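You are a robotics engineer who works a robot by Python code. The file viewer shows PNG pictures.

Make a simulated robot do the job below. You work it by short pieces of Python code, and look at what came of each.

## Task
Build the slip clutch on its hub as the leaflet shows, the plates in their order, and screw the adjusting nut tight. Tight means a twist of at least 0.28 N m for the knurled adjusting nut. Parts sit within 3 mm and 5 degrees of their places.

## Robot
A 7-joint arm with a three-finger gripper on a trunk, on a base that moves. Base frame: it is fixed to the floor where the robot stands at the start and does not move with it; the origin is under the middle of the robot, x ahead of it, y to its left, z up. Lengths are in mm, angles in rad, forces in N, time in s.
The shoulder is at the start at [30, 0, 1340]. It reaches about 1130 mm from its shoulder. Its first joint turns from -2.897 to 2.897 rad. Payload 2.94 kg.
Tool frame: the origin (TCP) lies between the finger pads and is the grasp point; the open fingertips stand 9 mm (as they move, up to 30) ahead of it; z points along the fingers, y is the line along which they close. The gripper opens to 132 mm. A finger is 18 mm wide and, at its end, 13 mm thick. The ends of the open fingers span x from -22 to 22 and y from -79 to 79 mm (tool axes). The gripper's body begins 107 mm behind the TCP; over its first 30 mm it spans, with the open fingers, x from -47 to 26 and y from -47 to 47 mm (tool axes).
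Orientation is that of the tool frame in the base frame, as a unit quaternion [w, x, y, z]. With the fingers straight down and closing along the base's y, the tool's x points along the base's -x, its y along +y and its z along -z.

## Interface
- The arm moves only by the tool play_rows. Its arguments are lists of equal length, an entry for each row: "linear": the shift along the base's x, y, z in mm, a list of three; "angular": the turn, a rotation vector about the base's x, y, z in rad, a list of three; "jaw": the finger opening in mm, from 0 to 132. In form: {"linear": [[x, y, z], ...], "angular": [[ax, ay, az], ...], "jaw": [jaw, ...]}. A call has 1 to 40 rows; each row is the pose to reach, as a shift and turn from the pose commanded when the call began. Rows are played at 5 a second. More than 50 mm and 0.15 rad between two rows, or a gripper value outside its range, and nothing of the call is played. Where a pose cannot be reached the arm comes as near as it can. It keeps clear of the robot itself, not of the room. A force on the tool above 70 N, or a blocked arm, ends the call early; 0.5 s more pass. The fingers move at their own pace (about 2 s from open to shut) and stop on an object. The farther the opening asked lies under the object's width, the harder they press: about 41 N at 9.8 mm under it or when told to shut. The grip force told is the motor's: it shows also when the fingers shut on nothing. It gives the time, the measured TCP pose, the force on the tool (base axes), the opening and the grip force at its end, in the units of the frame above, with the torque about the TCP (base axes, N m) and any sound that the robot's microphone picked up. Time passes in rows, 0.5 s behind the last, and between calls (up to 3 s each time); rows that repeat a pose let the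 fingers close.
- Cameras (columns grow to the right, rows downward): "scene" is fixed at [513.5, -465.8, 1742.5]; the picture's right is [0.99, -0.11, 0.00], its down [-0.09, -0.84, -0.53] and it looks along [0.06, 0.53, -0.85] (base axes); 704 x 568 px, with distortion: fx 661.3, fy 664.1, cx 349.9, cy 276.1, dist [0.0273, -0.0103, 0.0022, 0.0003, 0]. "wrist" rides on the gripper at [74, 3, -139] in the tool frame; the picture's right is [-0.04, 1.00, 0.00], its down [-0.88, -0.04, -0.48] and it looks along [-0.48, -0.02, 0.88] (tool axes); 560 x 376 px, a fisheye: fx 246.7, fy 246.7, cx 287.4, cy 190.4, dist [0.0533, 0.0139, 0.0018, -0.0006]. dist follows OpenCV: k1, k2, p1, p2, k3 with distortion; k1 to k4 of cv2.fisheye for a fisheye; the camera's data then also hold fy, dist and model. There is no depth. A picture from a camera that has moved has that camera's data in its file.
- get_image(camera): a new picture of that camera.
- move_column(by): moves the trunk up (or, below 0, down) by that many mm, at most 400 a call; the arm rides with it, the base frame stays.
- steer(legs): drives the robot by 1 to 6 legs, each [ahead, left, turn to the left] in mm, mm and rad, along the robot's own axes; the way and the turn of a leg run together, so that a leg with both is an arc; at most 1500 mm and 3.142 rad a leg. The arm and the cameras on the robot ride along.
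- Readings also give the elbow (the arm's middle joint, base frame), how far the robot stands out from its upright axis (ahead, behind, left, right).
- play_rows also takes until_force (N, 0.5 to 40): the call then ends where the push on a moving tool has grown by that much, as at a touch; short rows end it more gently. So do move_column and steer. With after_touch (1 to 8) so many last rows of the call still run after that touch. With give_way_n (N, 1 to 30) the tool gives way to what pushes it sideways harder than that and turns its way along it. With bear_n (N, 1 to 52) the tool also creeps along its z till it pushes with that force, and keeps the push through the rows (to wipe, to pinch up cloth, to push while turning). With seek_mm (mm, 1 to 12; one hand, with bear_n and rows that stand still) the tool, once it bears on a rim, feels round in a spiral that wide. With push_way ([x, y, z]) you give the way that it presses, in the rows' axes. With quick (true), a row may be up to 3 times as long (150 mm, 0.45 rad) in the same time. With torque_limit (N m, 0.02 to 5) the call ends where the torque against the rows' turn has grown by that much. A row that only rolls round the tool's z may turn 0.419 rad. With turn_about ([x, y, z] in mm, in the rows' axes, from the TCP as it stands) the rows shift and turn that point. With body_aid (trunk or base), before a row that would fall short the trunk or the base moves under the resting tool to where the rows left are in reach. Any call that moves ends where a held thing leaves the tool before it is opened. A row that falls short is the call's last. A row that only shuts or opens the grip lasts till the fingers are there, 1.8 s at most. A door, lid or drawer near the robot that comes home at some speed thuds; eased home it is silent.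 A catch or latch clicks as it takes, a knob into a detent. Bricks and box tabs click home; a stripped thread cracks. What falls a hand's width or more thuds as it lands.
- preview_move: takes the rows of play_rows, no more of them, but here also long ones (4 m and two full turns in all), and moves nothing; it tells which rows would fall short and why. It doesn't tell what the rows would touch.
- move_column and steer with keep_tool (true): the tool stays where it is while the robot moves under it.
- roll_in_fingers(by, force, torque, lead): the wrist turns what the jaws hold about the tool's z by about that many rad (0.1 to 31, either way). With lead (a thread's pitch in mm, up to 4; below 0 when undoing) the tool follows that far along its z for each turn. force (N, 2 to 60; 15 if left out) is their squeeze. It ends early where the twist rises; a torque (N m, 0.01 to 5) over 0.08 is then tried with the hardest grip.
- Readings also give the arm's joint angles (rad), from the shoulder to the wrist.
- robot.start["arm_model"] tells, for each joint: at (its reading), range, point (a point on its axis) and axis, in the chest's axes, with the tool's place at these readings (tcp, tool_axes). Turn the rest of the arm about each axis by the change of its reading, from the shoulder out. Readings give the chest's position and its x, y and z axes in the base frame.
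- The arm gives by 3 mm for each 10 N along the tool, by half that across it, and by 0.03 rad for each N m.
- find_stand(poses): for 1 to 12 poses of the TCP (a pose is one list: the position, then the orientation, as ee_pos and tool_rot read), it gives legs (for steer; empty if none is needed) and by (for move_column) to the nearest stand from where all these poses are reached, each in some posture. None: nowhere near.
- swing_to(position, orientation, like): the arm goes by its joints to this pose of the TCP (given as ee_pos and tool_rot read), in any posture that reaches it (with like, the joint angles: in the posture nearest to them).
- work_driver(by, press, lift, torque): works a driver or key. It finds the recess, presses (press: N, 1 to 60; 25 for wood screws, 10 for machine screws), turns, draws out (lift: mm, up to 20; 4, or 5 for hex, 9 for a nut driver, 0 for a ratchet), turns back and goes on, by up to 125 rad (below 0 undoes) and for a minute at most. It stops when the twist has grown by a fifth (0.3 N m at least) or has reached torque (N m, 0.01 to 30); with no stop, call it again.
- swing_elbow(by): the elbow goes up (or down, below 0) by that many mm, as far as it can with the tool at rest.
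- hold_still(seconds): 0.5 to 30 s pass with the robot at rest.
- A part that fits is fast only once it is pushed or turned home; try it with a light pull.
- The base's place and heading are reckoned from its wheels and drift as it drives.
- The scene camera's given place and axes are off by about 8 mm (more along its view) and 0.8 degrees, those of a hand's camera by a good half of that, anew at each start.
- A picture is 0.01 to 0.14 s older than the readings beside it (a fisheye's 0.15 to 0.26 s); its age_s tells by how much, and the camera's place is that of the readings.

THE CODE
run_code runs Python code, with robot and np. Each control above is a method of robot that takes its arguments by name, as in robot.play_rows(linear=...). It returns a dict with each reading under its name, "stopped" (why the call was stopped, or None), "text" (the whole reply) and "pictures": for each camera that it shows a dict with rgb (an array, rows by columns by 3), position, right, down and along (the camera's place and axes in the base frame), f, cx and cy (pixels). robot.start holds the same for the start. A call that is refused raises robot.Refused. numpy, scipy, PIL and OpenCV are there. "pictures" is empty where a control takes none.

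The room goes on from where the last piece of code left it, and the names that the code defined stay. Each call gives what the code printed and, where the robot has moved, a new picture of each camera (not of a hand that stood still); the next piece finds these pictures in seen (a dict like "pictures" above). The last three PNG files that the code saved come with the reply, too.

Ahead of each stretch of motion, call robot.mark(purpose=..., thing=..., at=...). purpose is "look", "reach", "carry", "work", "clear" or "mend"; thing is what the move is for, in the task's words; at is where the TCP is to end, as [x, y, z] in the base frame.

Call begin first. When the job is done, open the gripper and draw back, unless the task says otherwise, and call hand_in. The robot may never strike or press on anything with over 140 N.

Request:
begin()

```text
The code runs in /workdir/runs/start0.
clock: 0.0
ee_pos: [419.5, -328.0, 1203.5]
tool_rot: [-0.001, 0.001, 1.0, 0.001]
contact_force: [0.2, -0.2, 0.1]
wrist_torque: [0.02, 0.01, 0.01]
gripper_width: 132.0
grip_force: 0.0
joint angles: [0.702, 0.086, 0.496, 1.745, 0.002, 0.815, -0.703]
elbow: [166.7, -114.4, 1725.1]
trunk travel left (down, up): [-403.0, 137.0]
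robot x, y, heading: [-0.1, -1.9, -0.003]
stands out: [487.0, 270.0, 274.0, 416.0]
chest position: [4.6, -1.3, 1338.1]
chest axes: [[1.0, 0.0, -0.0032], [0.0, 1.0, 0.0013], [0.0032, -0.0013, 1.0]]
at 0 s; pictures: scene, wrist
```

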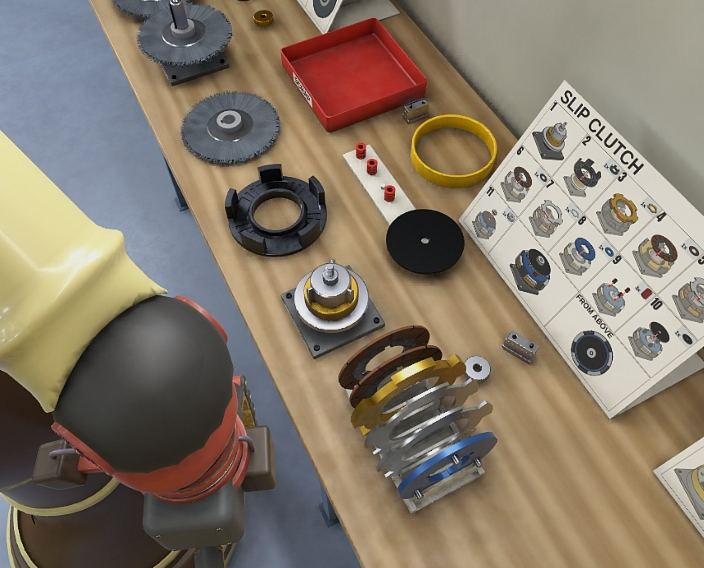

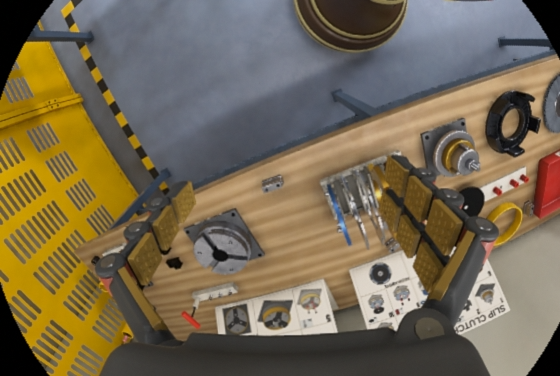

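```python
import cv2, numpy as np
from PIL import Image
print(robot.start.keys())
for k,v in robot.start.items():
    if k not in('pictures','text'): print(k,v)
for c,p in robot.start['pictures'].items():
    print(c,{k:v for k,v in p.items() if k!='rgb'})
S0=robot.start['pictures']['scene']; W0=robot.start['pictures']['wrist']
def crop(p,box,s,name):
    im=p['rgb'] if isinstance(p,dict) else p
    x0,y0,x1,y1=box
    c=cv2.resize(im[y0:y1,x0:x1],None,fx=s,fy=s,interpolation=cv2.INTER_CUBIC)
    Image.fromarray(c).save(name)
crop(S0,(450,70,704,430),4,'leaf.png')
crop(S0,(260,230,560,530),4,'parts.png')
crop(S0,(200,90,520,300),4,'parts2.png')
```

```text
dict_keys(['stopped', 'text', 'clock', 'ee_pos', 'tool_rot', 'contact_force', 'wrist_torque', 'gripper_width', 'grip_force', 'joint angles', 'elbow', 'trunk travel left (down, up)', 'robot x, y, heading', 'stands out', 'chest position', 'chest axes', 'pictures', 'arm_model'])
stopped None
clock 0.0
ee_pos [419.5, -328.0, 1203.5]
tool_rot [-0.001, 0.001, 1.0, 0.001]
contact_force [0.2, -0.2, 0.1]
wrist_torque [0.02, 0.01, 0.01]
gripper_width 132.0
grip_force 0.0
joint angles [0.702, 0.086, 0.496, 1.745, 0.002, 0.815, -0.703]
elbow [166.7, -114.4, 1725.1]
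trunk travel left (down, up) [-403.0, 137.0]
robot x, y, heading [-0.1, -1.9, -0.003]
stands out [487.0, 270.0, 274.0, 416.0]
chest position [4.6, -1.3, 1338.1]
chest axes [[1.0, 0.0, -0.0032], [0.0, 1.0, 0.0013], [0.0032, -0.0013, 1.0]]
arm_model {'at': [0.70145, 0.08517, 0.49515, 1.74498, 0.00157, 0.81437, -0.70267], 'range': [[-2.86234, 2.86234], [-1.46608, 2.05949], [-0.45379, 1.65806], [0.03491, 2.56563], [-2.86234, 2.86234], [-2.00713, 2.00713], [-3.00197, 3.00197]], 'point': [[26.2, 1.5, -176.8], [25.7, 1.8, 1.2], [39.5, -10.2, 224.0], [159.1, -111.5, 388.7], [254.6, -192.1, 329.0], [411.5, -324.3, 137.4], [411.9, -324.4, 67.4]], 'axis': [[0.0032, -0.0013, -1.0], [0.6453, 0.7639, 0.0011], [0.6453, 0.7639, 0.0011], [0.6453, 0.7639, 0.0011], [0.5588, -0.4711, -0.6825], [0.6461, 0.7633, 0.0022], [0.0054, -0.0017, -1.0]], 'slides': [False, False, False, False, False, False, False], 'tcp': [412.9, -324.8, -130.6], 'tool_axes': [[-1.0, -0.0002, -0.0054], [-0.0001, 1.0, -0.0017], [0.0054, -0.0017, -1.0]]}
scene {'position': array([ 513.5, -465.8, 1742.5]), 'right': array([ 0.994 , -0.1094,  0.    ]), 'down': array([-0.0926, -0.8419, -0.5317]), 'along': array([ 0.0581,  0.5285, -0.8469]), 'f': 661.3, 'cx': 349.9, 'cy': 276.1, 'fy': 664.1, 'dist': array([ 0.0273, -0.0103,  0.0022,  0.0003,  0.    ]), 'model': 'radial', 'age_s': 0.102}
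wrist {'position': array([ 347.3, -324.4, 1341.9]), 'right': array([0.0422, 0.9991, 0.0013]), 'down': array([ 0.8792, -0.0378,  0.4749]), 'along': array([ 0.4746, -0.0189, -0.88  ]), 'f': 246.7, 'cx': 287.4, 'cy': 190.4, 'fy': 246.7, 'dist': array([ 0.0533,  0.0139,  0.0018, -0.0006]), 'model': 'fisheye', 'age_s': 0.198}
at 0 s; pictures: leaf.png, parts.png, parts2.png
```

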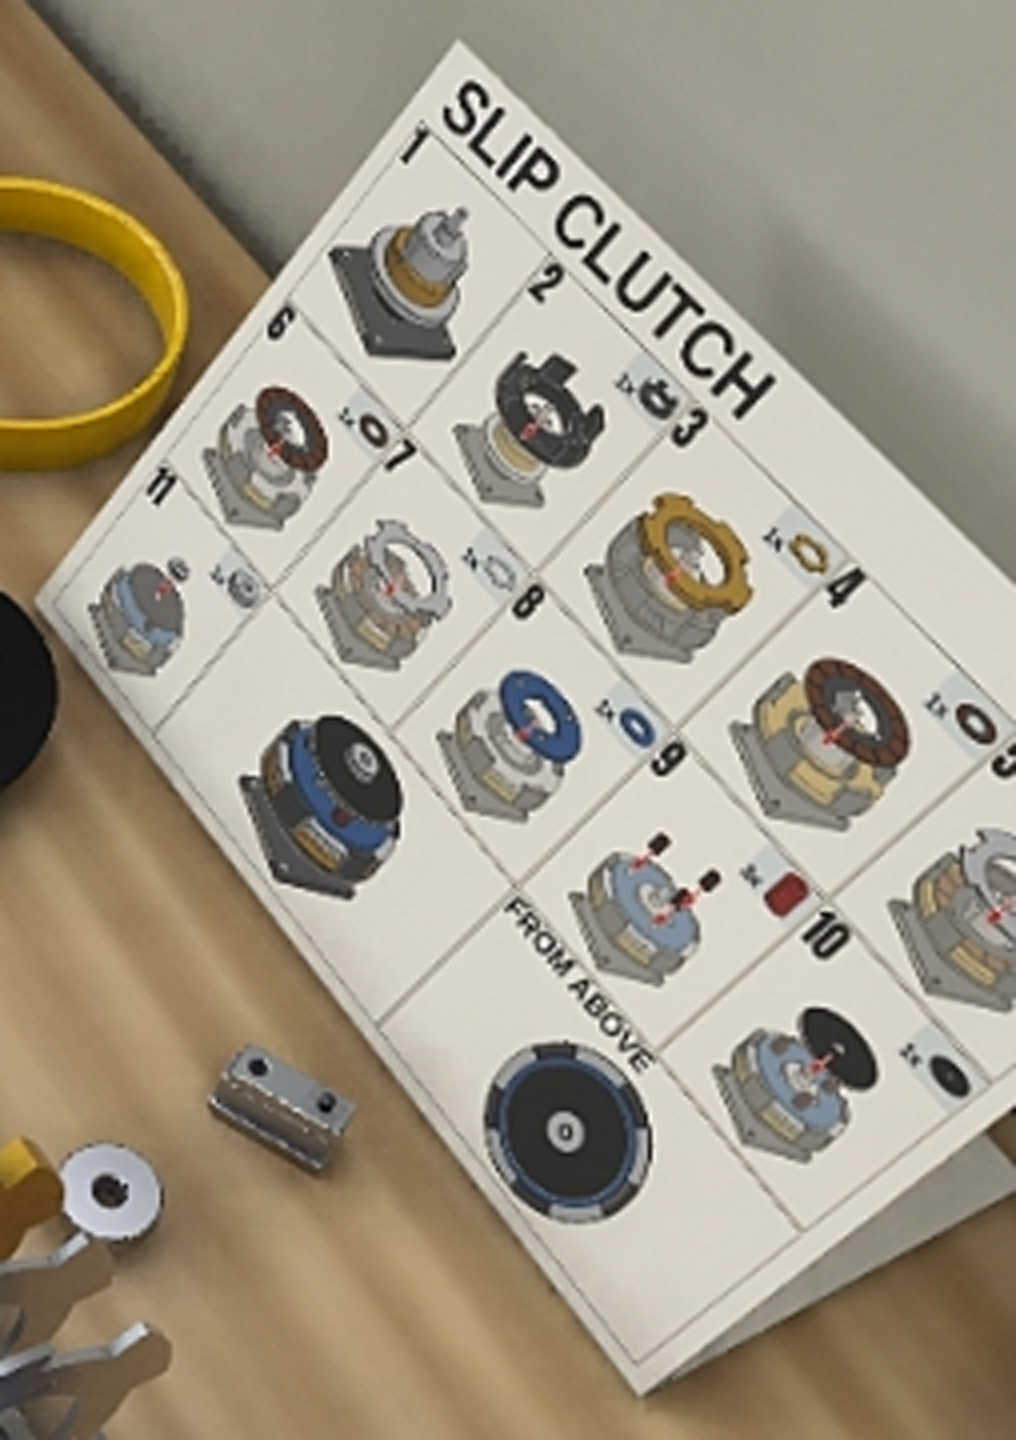

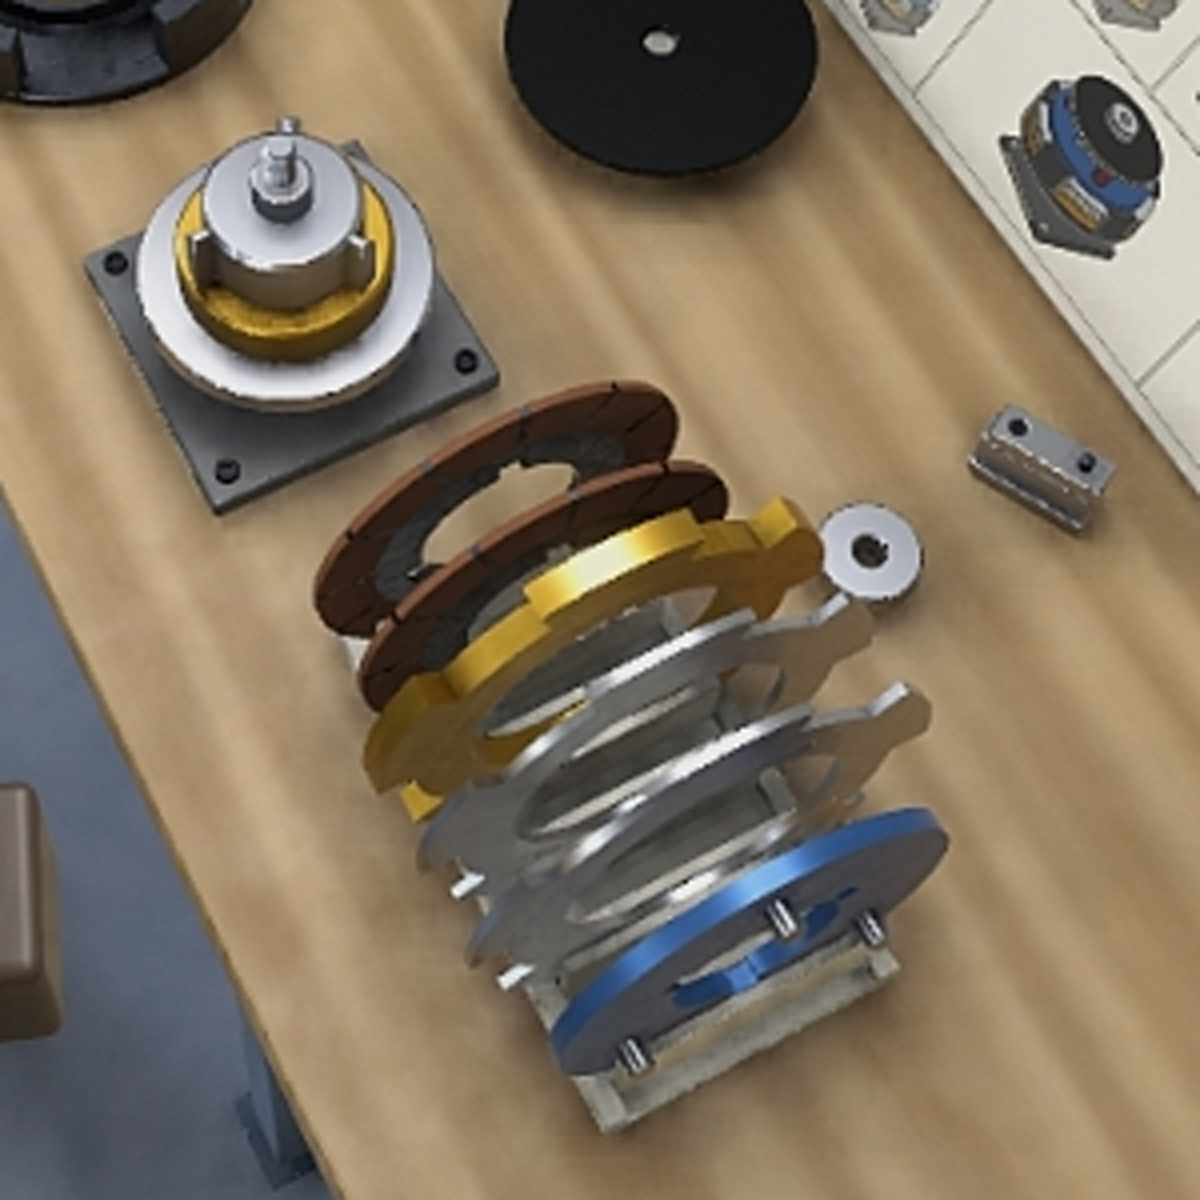

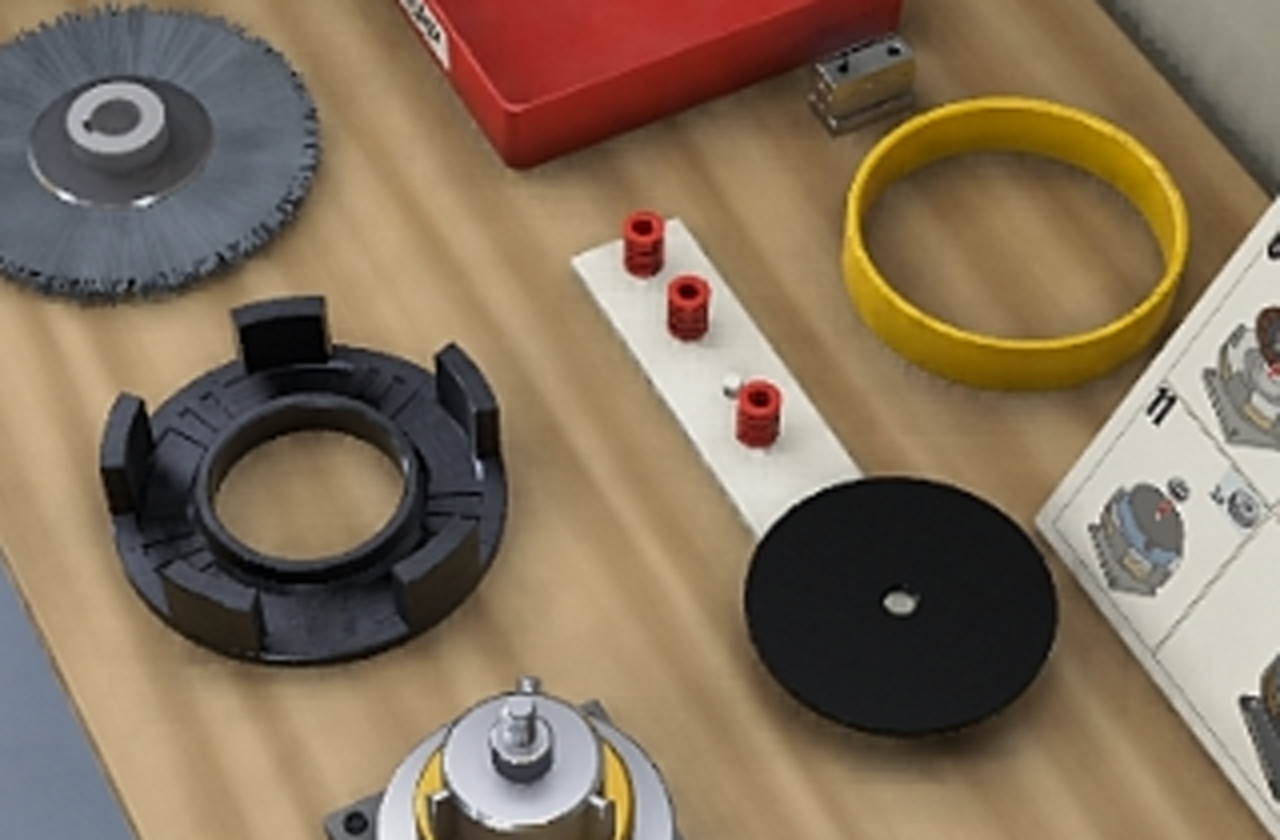

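```python
from scipy.spatial.transform import Rotation as Rot
from scipy.optimize import least_squares
def Rcam(p): return np.array([p['right'],p['down'],p['along']],float)
def Kof(p): return np.array([[p['f'],0,p['cx']],[0,p.get('fy',p['f']),p['cy']],[0,0,1]],float)
def proj(p,X):
    X=np.atleast_2d(np.array(X,float)); Xc=(X-p['position'])@Rcam(p).T
    if p['model']=='fisheye':
        r=np.hypot(Xc[:,0],Xc[:,1]); th=np.arctan2(r,Xc[:,2]); k=p['dist']
        td=th*(1+k[0]*th**2+k[1]*th**4+k[2]*th**6+k[3]*th**8)
        s=td/np.maximum(r,1e-9)
        return np.c_[p['f']*Xc[:,0]*s+p['cx'],p['fy']*Xc[:,1]*s+p['cy']]
    uv,_=cv2.projectPoints(Xc.reshape(-1,1,3),np.zeros(3),np.zeros(3),Kof(p),np.array(p['dist'],float))
    return uv.reshape(-1,2)
def ray(p,uv):
    uv=np.array(uv,float).reshape(-1,1,2)
    if p['model']=='fisheye':
        x=(uv[:,0,0]-p['cx'])/p['f']; y=(uv[:,0,1]-p['cy'])/p['fy']; td=np.hypot(x,y); k=p['dist']; th=td.copy()
        for _ in range(20):
            f=th*(1+k[0]*th**2+k[1]*th**4+k[2]*th**6+k[3]*th**8)-td
            th=th-f/(1+3*k[0]*th**2+5*k[1]*th**4+7*k[2]*th**6+9*k[3]*th**8)
        s=np.sin(th)/np.maximum(td,1e-9); d=np.c_[x*s,y*s,np.cos(th)]
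    else:
        n=cv2.undistortPoints(uv,Kof(p),np.array(p['dist'],float)).reshape(-1,2); d=np.c_[n,np.ones(len(n))]
    d=d@Rcam(p); return d/np.linalg.norm(d,axis=1)[:,None]
def onz(p,uv,z):
    d=ray(p,uv); t=(z-p['position'][2])/d[:,2]; return p['position']+d*t[:,None]
def tri(obs):
    A=np.zeros((3,3));b=np.zeros(3)
    for p,uv in obs:
        d=ray(p,uv)[0];M=np.eye(3)-np.outer(d,d);A+=M;b+=M@p['position']
    X=np.linalg.solve(A,b)
    return X,[np.round(proj(p,X)[0]-np.array(uv),1) for p,uv in obs]
def gcrop(p,box,s,name,step=10,pts=None,gamma=1.0,curves=None):
    im=p['rgb'] if isinstance(p,dict) else p
    x0,y0,x1,y1=box
    sub=im[y0:y1,x0:x1]
    if gamma!=1: sub=(255*(sub/255.)**gamma).astype(np.uint8)
    c=cv2.resize(sub,None,fx=s,fy=s,interpolation=cv2.INTER_CUBIC).copy()
    T=lambda u,v:(int(round((u-x0+.5)*s)),int(round((v-y0+.5)*s)))
    if step:
      for u in range((x0//step+1)*step,x1,step):
        a=T(u,y0); cv2.line(c,(a[0],0),(a[0],10),(0,255,0),1); cv2.putText(c,str(u),(a[0]-12,22),0,0.38,(0,255,0),1)
      for v in range((y0//step+1)*step,y1,step):
        a=T(x0,v); cv2.line(c,(0,a[1]),(10,a[1]),(0,255,0),1); cv2.putText(c,str(v),(12,a[1]+4),0,0.38,(0,255,0),1)
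    if pts is not None:
        for u,v in np.array(pts).reshape(-1,2): cv2.circle(c,T(u,v),2,(255,0,255),-1)
    if curves is not None:
        for cu in curves:
            for u,v in cu: cv2.circle(c,T(u,v),1,(0,255,255),-1)
    Image.fromarray(c).save(name)
gcrop(W0,(310,70,560,290),5,'w0.png')
gcrop(S0,(270,245,400,365),9,'hub.png')
gcrop(S0,(325,310,510,525),6,'rack.png')
```

```text
at 0 s; pictures: w0.png, hub.png, rack.png
```

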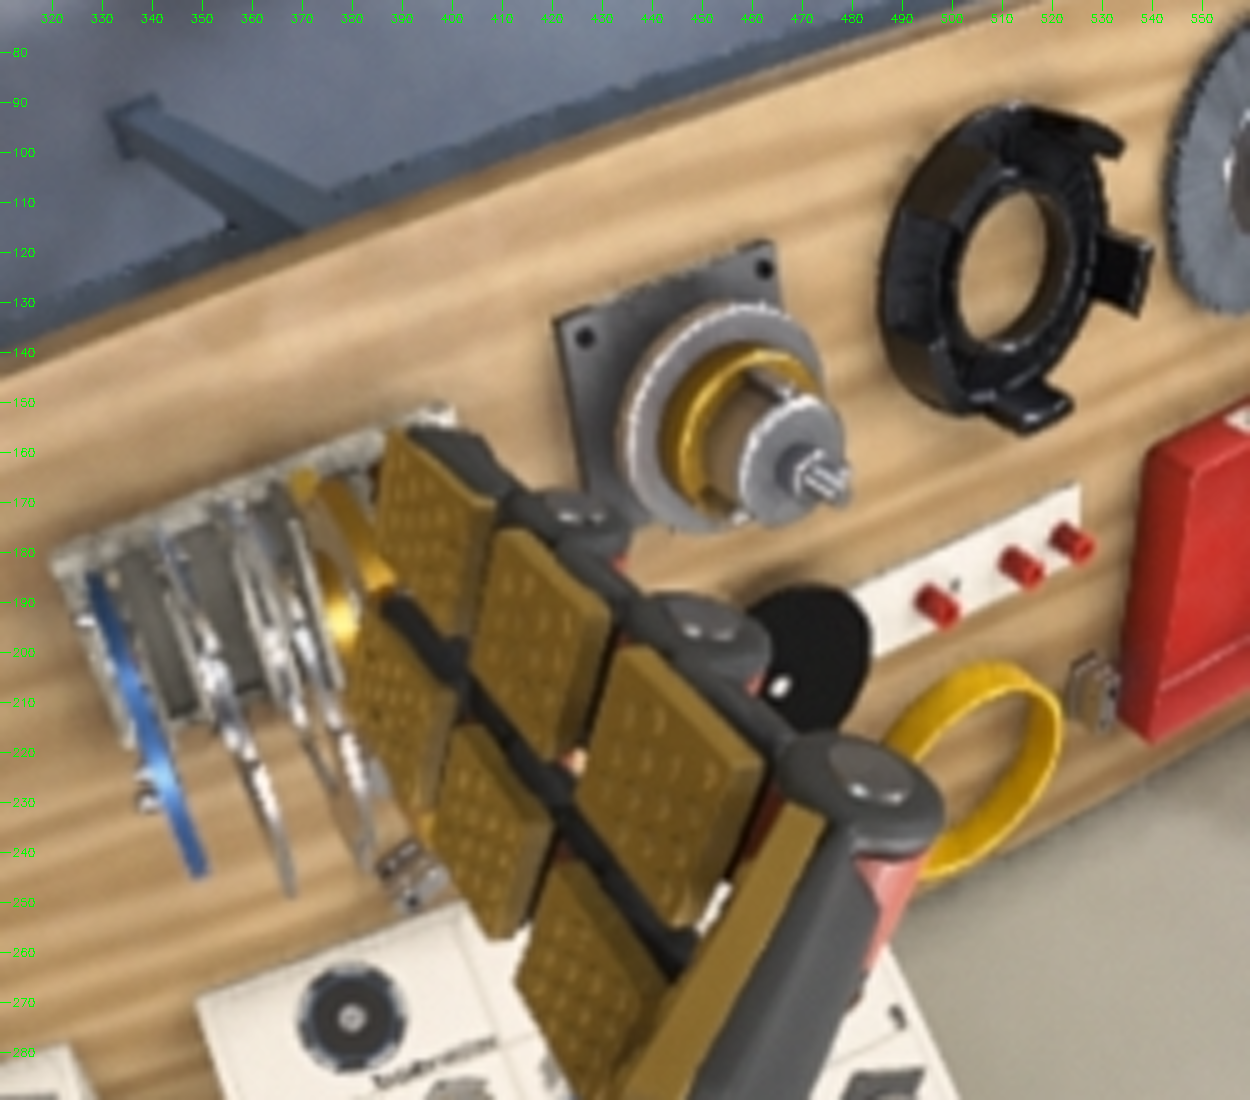

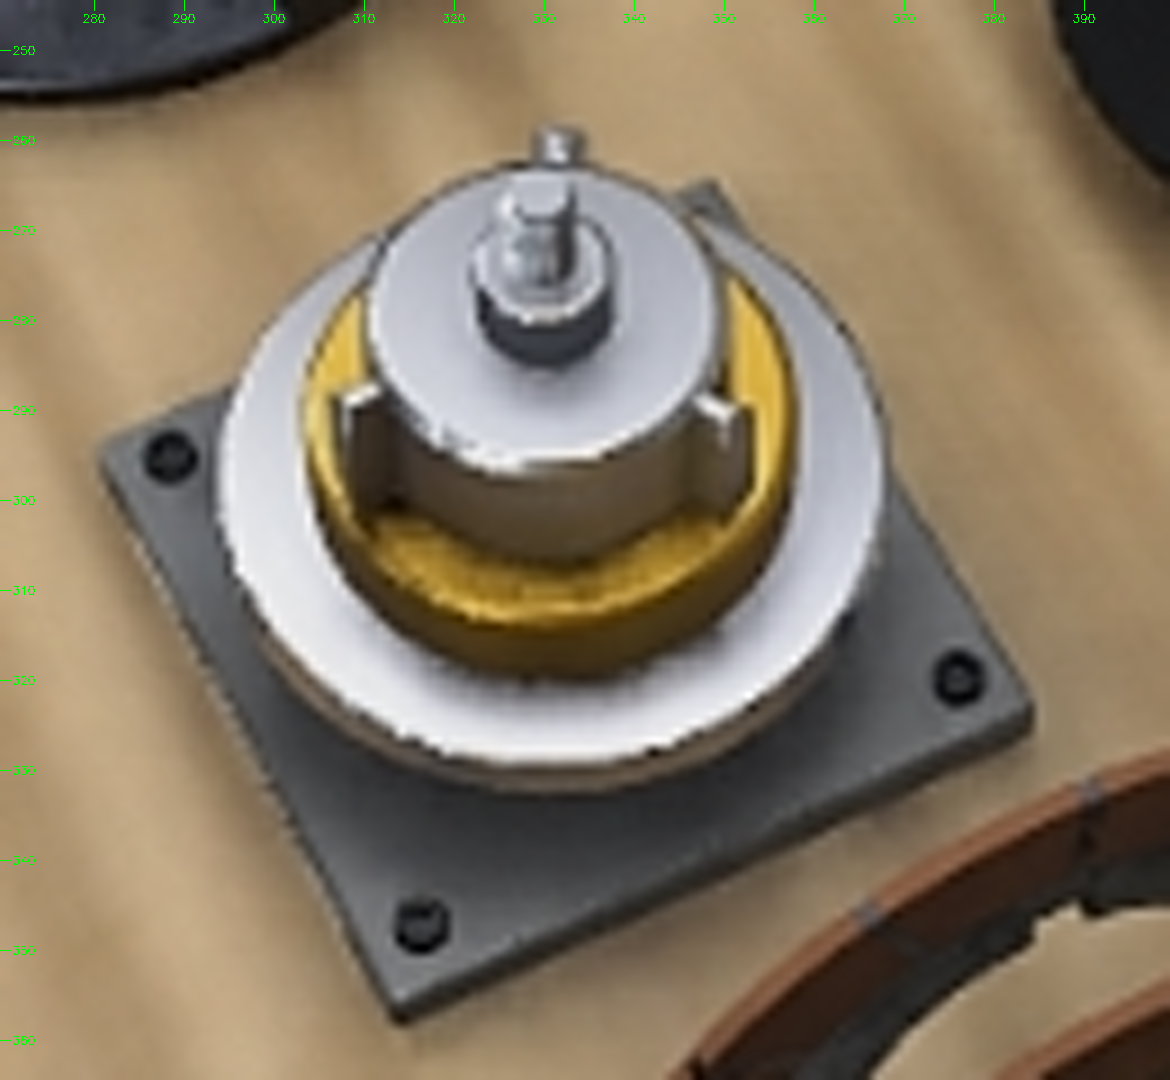

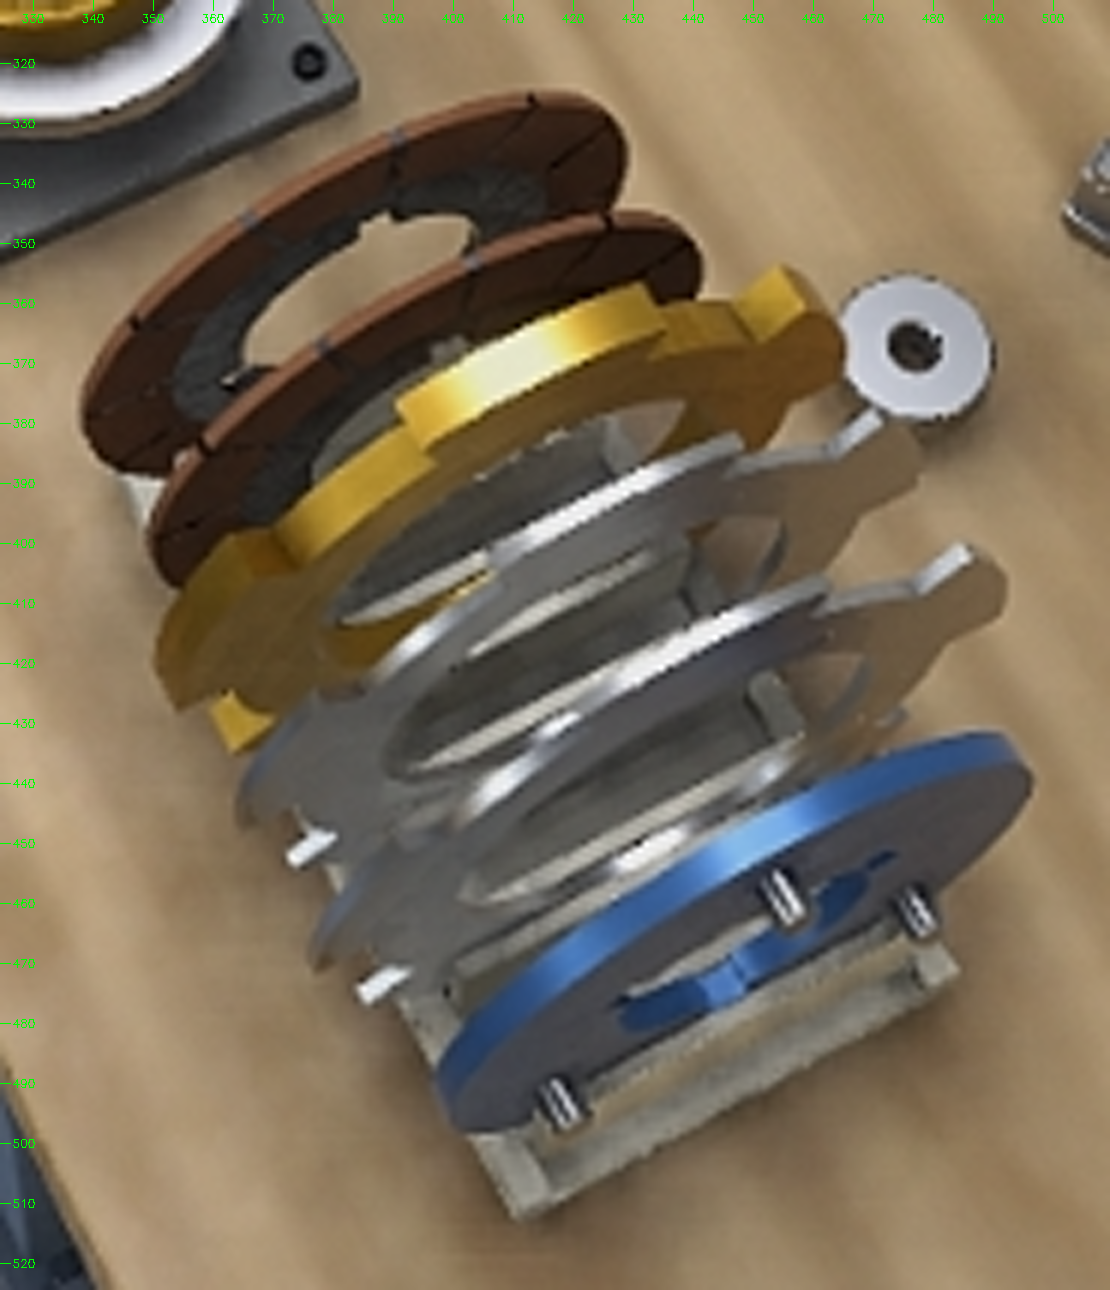

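```python
P={'bolt1':((288.5,295.3),(462.5,123.5)),'bolt2':((316.5,347.3),(426.5,137)),'stud':((329.5,266.5),(477,166)),
'sp1':((360.5,146.7),(526,178.5)),'sp2':((372,162.5),(516.3,184)),'sp3':((389.5,189.3),(499,192)),
'disc':((425,240.3),(465.5,206.8)),'strip':((343,155),(525,166.5)),'rackc':((411.5,512.5),(320,182)),'basec':((280.5,294.5),(463.5,117.5)),'basec2':((314,356),(420.5,133.5))}
for k,(a,b) in P.items():
    X,r=tri([(S0,a),(W0,b)]); print(k,X.round(1),r)
```

```text
bolt1 [468.5 100.  807.8] [array([-3.4, -4. ]), array([-3.1,  1.4])]
bolt2 [508.6   7.7 794.2] [array([-2.2, -4.3]), array([-2.9,  0.7])]
stud [537.   78.9 915.8] [array([-3.8, -4.6]), array([-3.7,  1.4])]
sp1 [621.1 397.6 823.7] [array([-3.9, -3.5]), array([-2.7,  1.4])]
sp2 [637.4 354.8 826.3] [array([-4. , -3.8]), array([-2.9,  1.3])]
sp3 [661.8 289.3 825.1] [array([-3.4, -3.8]), array([-2.8,  1. ])]
disc [709.1 177.8 817.8] [array([-2.8, -4.1]), array([-2.8,  0.7])]
strip [587.9 395.6 806.7] [array([-3.8, -3.3]), array([-2.6,  1.4])]
rackc [ 622.6 -258.3  790.8] [array([ 0.2, -3.7]), array([-1.9, -0.5])]
basec [455.1 108.7 797.4] [array([-3.3, -3.7]), array([-2.9,  1.4])]
basec2 [ 5.040e+02 -3.000e-01  7.779e+02] [array([-1.7, -3.6]), array([-2.4,  0.5])]
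at 0 s; pictures: none, as the robot has not moved
```

```python
gcrop(S0,(215,155,340,265),9,'basket.png',gamma=0.6)
# rectify leaflet
src=np.float32([[564.5,80],[459,219.5],[610,418.5]])
# 4th corner by geometry: use grid lines
src=np.float32([[555,101],[489.5,252.5-0.5],[650.5,377.5],[658,296]])
im=S0['rgb']
pts_img=np.float32([[564.5,80],[459,219.5],[610,418.5],[768,272]])
H=cv2.getPerspectiveTransform(pts_img,np.float32([[0,0],[0,1100],[1500,1100],[1500,0]]))
Image.fromarray(cv2.warpPerspective(im,H,(1500,1100),flags=cv2.INTER_CUBIC)).save('leafr.png')
gcrop(S0,(335,130,480,285),7,'spr.png',gamma=0.7)
for n,uv,z in [('bask L',(227,217),810),('bask R',(327,213),810),('disc L',(386,241),820),('disc R',(464,241),820),('flange L',(294,298),850),('flange R',(368,296),850),('nutL',(465,367),810),('nutR',(490,367),810),
  ('edge1',(88,0),795),('edge2',(260,353),795),('edge3',(360,568),795),('back1',(395,0),795),('back2',(518,138),795),('leaf1',(459,219.5),795),('leaf2',(610,418.5),795)]:
    print(n,onz(S0,uv,z).round(0))
```

```text
bask L [[376. 262. 810.]]
bask R [[552. 251. 810.]]
disc L [[646. 173. 820.]]
disc R [[778. 159. 820.]]
flange L [[484.  61. 850.]]
flange R [[599.  52. 850.]]
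nutL [[735. -66. 810.]]
nutR [[773. -70. 810.]]
edge1 [[ 67. 925. 795.]]
edge2 [[422.  -1. 795.]]
edge3 [[ 542. -326.  795.]]
back1 [[762. 851. 795.]]
back2 [[937. 404. 795.]]
leaf1 [[785. 222. 795.]]
leaf2 [[ 935. -163.  795.]]
at 0 s; pictures: basket.png, leafr.png, spr.png
```

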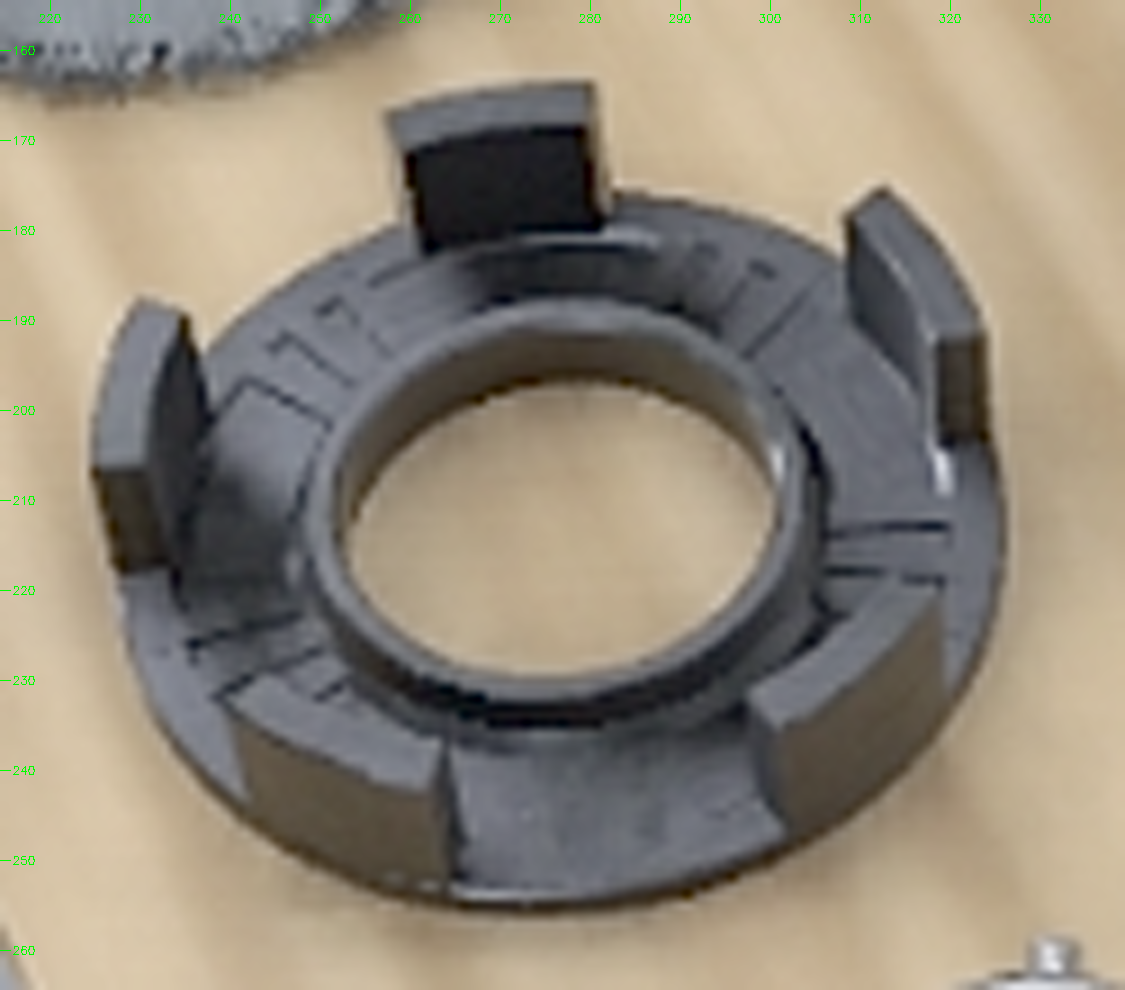

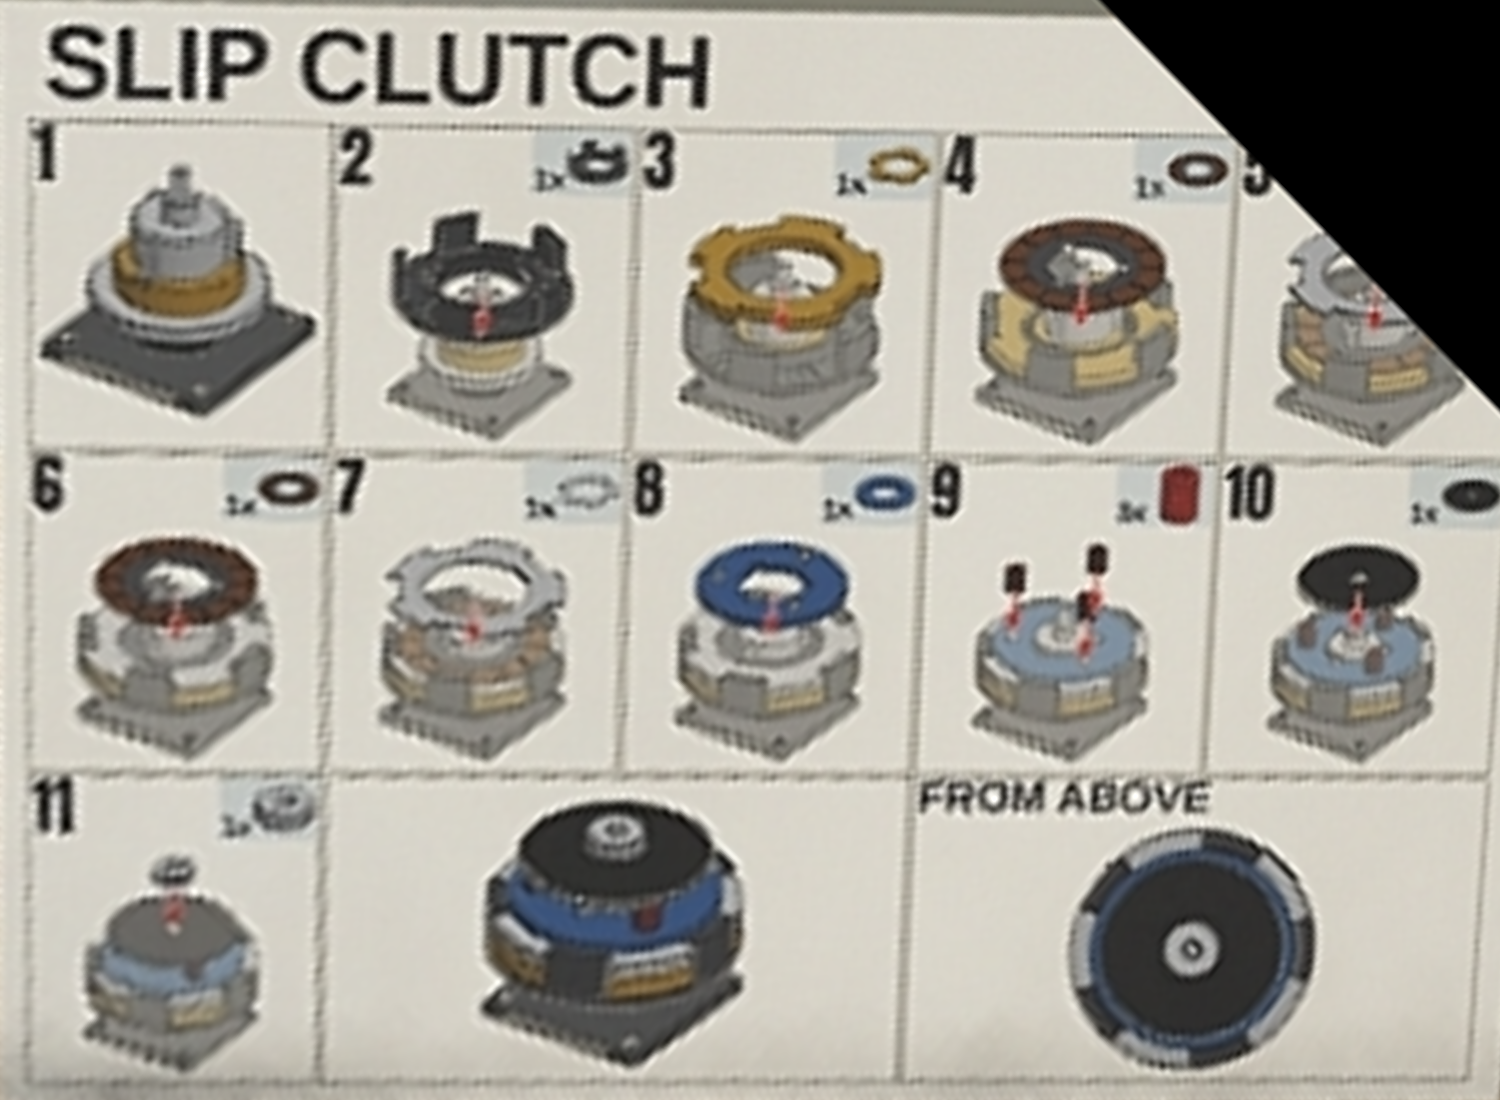

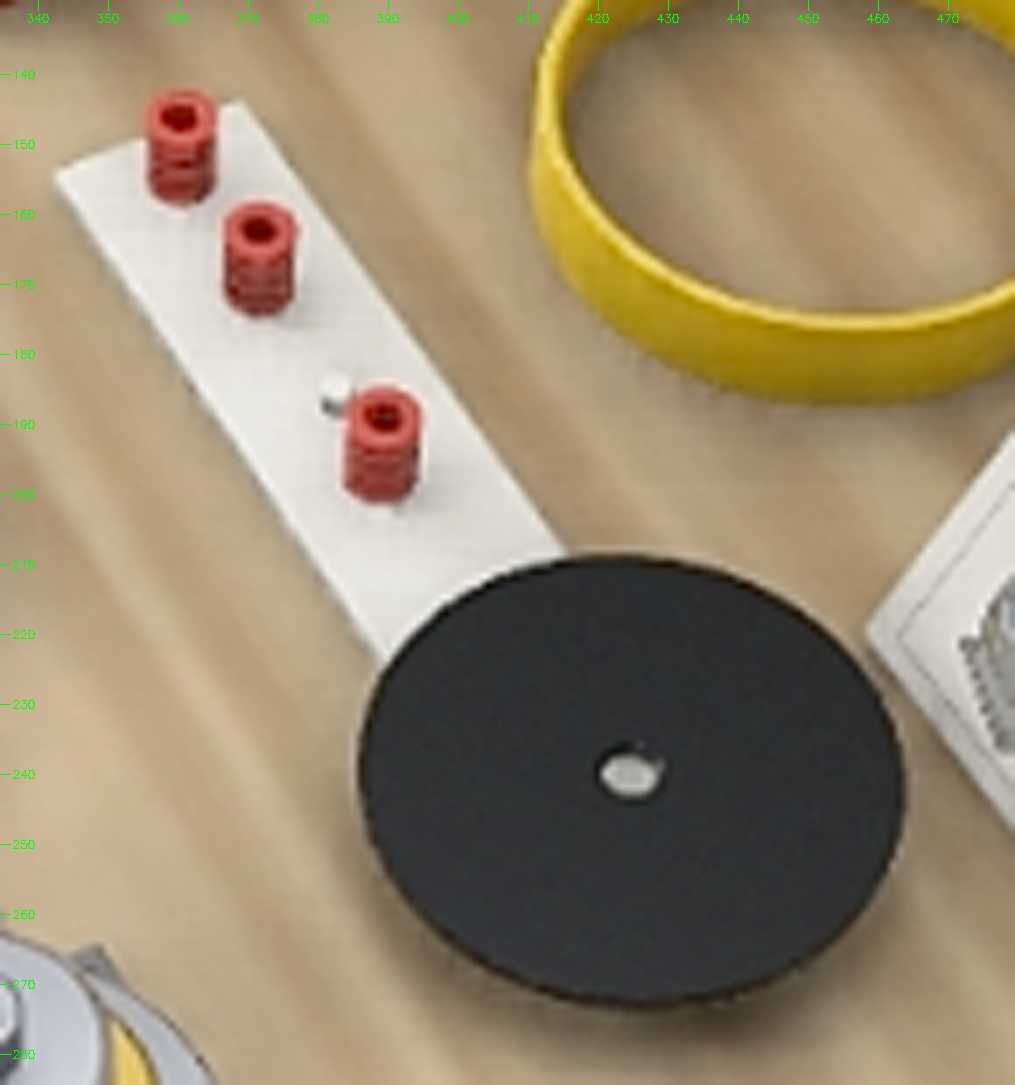

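```python
def q2R(q): return Rot.from_quat([q[1],q[2],q[3],q[0]]).as_matrix()
def R2q(R):
    x,y,z,w=Rot.from_matrix(R).as_quat(); return [float(w),float(x),float(y),float(z)]
Z=np.array([0,0,1.])
def hd(deg): a=np.radians(deg); return np.array([np.cos(a),np.sin(a),0])
def Rzy(z,y):
    z=np.array(z,float);z/=np.linalg.norm(z);y=np.array(y,float);y=y-z*(y@z);y/=np.linalg.norm(y);return np.c_[np.cross(y,z),y,z]
def Rdown(yaw): return Rzy(-Z,hd(90+yaw))
hub=np.array([537,65,0.])
def pose(p,R): return [float(v) for v in p]+R2q(R)
for h in [24,0,-20,-36,-66,48,84]:
    for sg in (1,-1):
        R=Rzy(hd(h),sg*Z); p=hub-65*hd(h)+Z*880
        r=robot.find_stand(poses=[pose(p,R)])
        print(h,sg,r['text'][:300].replace('\n',' | '))
```

```text
24 1 legs: [] | by: 0.0
24 -1 legs: [] | by: 0.0
0 1 legs: [] | by: 0.0
0 -1 legs: [] | by: 0.0
-20 1 legs: [] | by: 0.0
-20 -1 legs: [] | by: 0.0
-36 1 legs: [] | by: 0.0
-36 -1 legs: [] | by: 0.0
-66 1 legs: [] | by: 0.0
-66 -1 legs: [] | by: 0.0
48 1 legs: [] | by: 0.0
48 -1 legs: [] | by: 0.0
84 1 legs: [] | by: -100.0
84 -1 legs: [] | by: -100.0
at 0 s; pictures: scene, wrist
```

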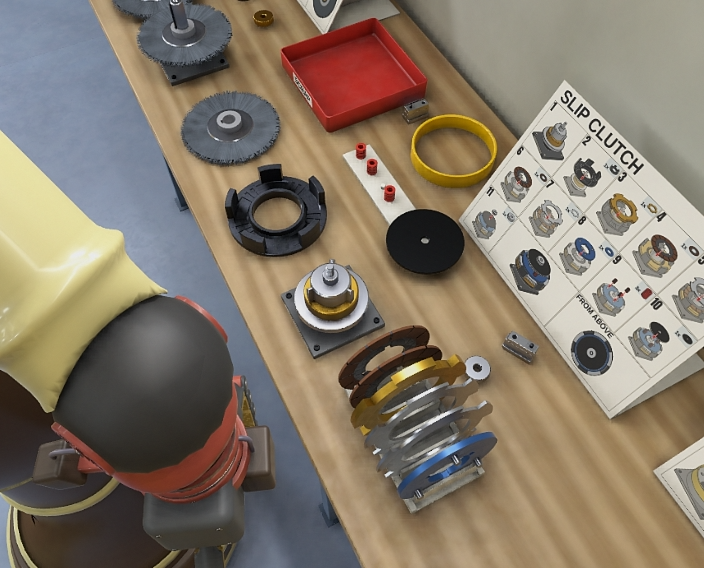

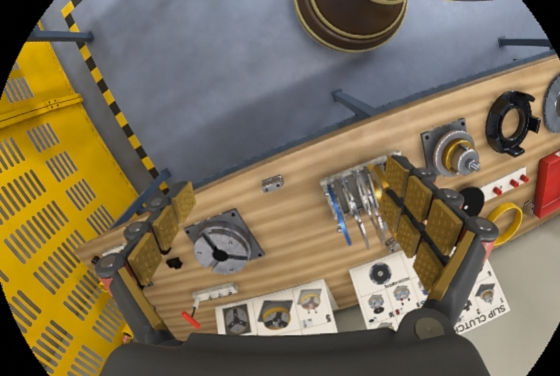

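```python
AM=robot.start['arm_model']; q0=np.array(AM['at']); AP=np.array(AM['point']); AA=np.array(AM['axis']); RNG=np.array(AM['range'])
CH=np.array(robot.start['chest position']); CA=np.array(robot.start['chest axes'])
def fk(q,ch=None,allp=False):
    ch=CH if ch is None else ch
    R=np.eye(3);t=np.zeros(3);pts=[]
    for i in range(7):
        pts.append(R@AP[i]+t)
        Ri=Rot.from_rotvec(AA[i]/np.linalg.norm(AA[i])*(q[i]-q0[i])).as_matrix()
        t=t+R@(AP[i]-Ri@AP[i]);R=R@Ri
    p=R@np.array(AM['tcp'])+t; Rt=R@np.array(AM['tool_axes']).T
    p=ch+CA.T@p; Rt=CA.T@Rt
    if allp: return p,Rt,[ch+CA.T@x for x in pts]
    return p,Rt
print(fk(q0))
def ik(p,R,qi,ch=None):
    def f(q):
        pp,RR=fk(q,ch); return np.r_[(pp-p),300*Rot.from_matrix(RR@R.T).as_rotvec(),0.5*(q-qi)]
    r=least_squares(f,np.clip(qi,RNG[:,0]+1e-3,RNG[:,1]-1e-3),bounds=(RNG[:,0],RNG[:,1])); return r.x,np.linalg.norm(r.fun[:6])
np.set_printoptions(suppress=True,precision=3,linewidth=160)
for h in [24,0,-36,-66]:
  for sg in (1,-1):
    R=Rzy(hd(h),sg*Z); p=hub-65*hd(h)+Z*880
    for qi in ([0,.5,1,1.7,0,-1.5,0],[0,.5,1,1.7,2,1.5,0],[0,.5,1,1.7,-2,1.5,0]):
        q,e=ik(p,R,np.array(qi,float)); print(h,sg,q.round(2),round(e,1),fk(q,allp=True)[2][5].round(0))
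R0=q2R(robot.start['tool_rot']);p0=np.array(robot.start['ee_pos'])
for h in [24,0,-36,-66]:
  for sg in (1,-1):
    R=Rzy(hd(h),sg*Z); p=hub-65*hd(h)+Z*880
    r=robot.preview_move(linear=[list(p-p0)],angular=[list(Rot.from_matrix(R@R0.T).as_rotvec())],jaw=[132])
    print(h,sg,r['text'])
```

```text
(array([ 417.08208, -325.93022, 1205.75648]), array([[-1.00001728e+00, -1.05440000e-04,  2.20000000e-03],
       [-1.92980000e-04,  1.00000221e+00, -4.00000000e-04],
       [-2.20026000e-03, -3.99680000e-04, -1.00001949e+00]]))
24 1 [ 0.34  1.16  1.02  1.43 -0.81 -1.91  1.24] 0.0 [233. -71. 880.]
24 1 [ 0.34  0.97  1.37  1.16  2.35  1.82 -1.82] 0.0 [233. -70. 880.]
24 1 [-0.38  1.    1.37  1.22 -2.86  2.01 -1.45] 108.1 [189.  63. 880.]
24 -1 [ 0.34  0.95  1.4   1.13 -0.78 -1.81 -1.81] 0.0 [233. -70. 880.]
24 -1 [0.34 1.18 0.98 1.46 2.33 1.92 1.23] 0.0 [233. -70. 880.]
24 -1 [-0.38  1.    1.37  1.22 -2.86  2.01  1.69] 108.0 [189.  63. 880.]
0 1 [-0.35  1.    1.35  1.22  0.39 -1.97  1.73] 0.0 [204.  65. 880.]
0 1 [ 0.08  1.01  1.35  1.23  2.86  2.01 -1.69] 61.2 [205. -14. 880.]
0 1 [-0.36  1.07  1.24  1.31 -2.75  2.01 -1.4 ] 0.0 [204.  65. 880.]
0 -1 [-0.36  1.07  1.24  1.31  0.39 -2.01 -1.4 ] 0.0 [204.  65. 880.]
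0 -1 [0.08 1.01 1.35 1.23 2.86 2.01 1.45] 61.2 [205. -14. 880.]
0 -1 [-0.36  1.02  1.32  1.24 -2.75  1.98  1.73] 0.0 [204.  65. 880.]
-36 1 [-0.83  1.    1.2   1.03  1.46 -1.58  1.65] 0.0 [268. 261. 880.]
-36 1 [ 0.24  0.97  1.45  1.17  2.86  2.01 -1.69] 238.3 [184. -37. 880.]
-36 1 [-0.83  1.2   0.77  1.37 -1.68  1.59 -1.36] 0.0 [268. 261. 880.]
-36 -1 [-0.83  1.2   0.78  1.37  1.46 -1.59 -1.36] 0.0 [268. 261. 880.]
-36 -1 [0.24 0.97 1.45 1.17 2.86 2.01 1.45] 238.4 [184. -36. 880.]
-36 -1 [-0.83  1.    1.2   1.03 -1.68  1.58  1.65] 0.0 [268. 261. 880.]
-66 1 [-0.78  1.22  0.85  0.84  1.92 -1.65  1.35] 0.0 [401. 369. 880.]
-66 1 [ 0.39  0.93  1.57  1.1   2.86  2.01 -1.69] 381.6 [158. -52. 880.]
-66 1 [-0.78  1.34  0.55  1.1  -1.21  1.63 -1.72] 0.0 [402. 369. 880.]
-66 -1 [-0.78  1.34  0.55  1.09  1.93 -1.63 -1.72] 0.0 [402. 369. 880.]
-66 -1 [0.39 0.93 1.57 1.1  2.86 2.01 1.45] 381.7 [158. -52. 880.]
-66 -1 [-0.78  1.23  0.83  0.85 -1.22  1.65  1.35] 0.0 [402. 369. 880.]
24 1 every row is in reach
24 -1 would fall short: row 1 (row 1: joint 3, 7 at its end (1 is at the shoulder); short by 306.0 mm and 1.466 rad; another posture of the arm reaches the last pose; with body_aid the robot looks for a place from which the rows are in reach)
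0 1 would fall short: row 1 (row 1: the arm would meet the robot's body; short by 94.0 mm and 0.384 rad; another posture of the arm reaches the last pose; with body_aid the robot looks for a place from which the rows are in reach)
0 -1 would fall short: row 1 (row 1: the arm would meet the robot's body; short by 113.0 mm and 0.471 rad; another posture of the arm reaches the last pose; with body_aid the robot looks for a place from which the rows are in reach)
-36 1 would fall short: row 1 (row 1: joint 3, 5 at its end (1 is at the shoulder); short by 230.0 mm and 1.065 rad; another posture of the arm reaches the last pose; with body_aid the robot looks for a place from which the rows are in reach)
-36 -1 every row is in reach
-66 1 would fall short: row 1 (row 1: joint 3, 5 at its end (1 is at the shoulder); short by 328.0 mm and 1.658 rad; another posture of the arm reaches the last pose; with body_aid the robot looks for a place from which the rows are in reach)
-66 -1 every row is in reach
at 0 s; pictures: scene, wrist
```

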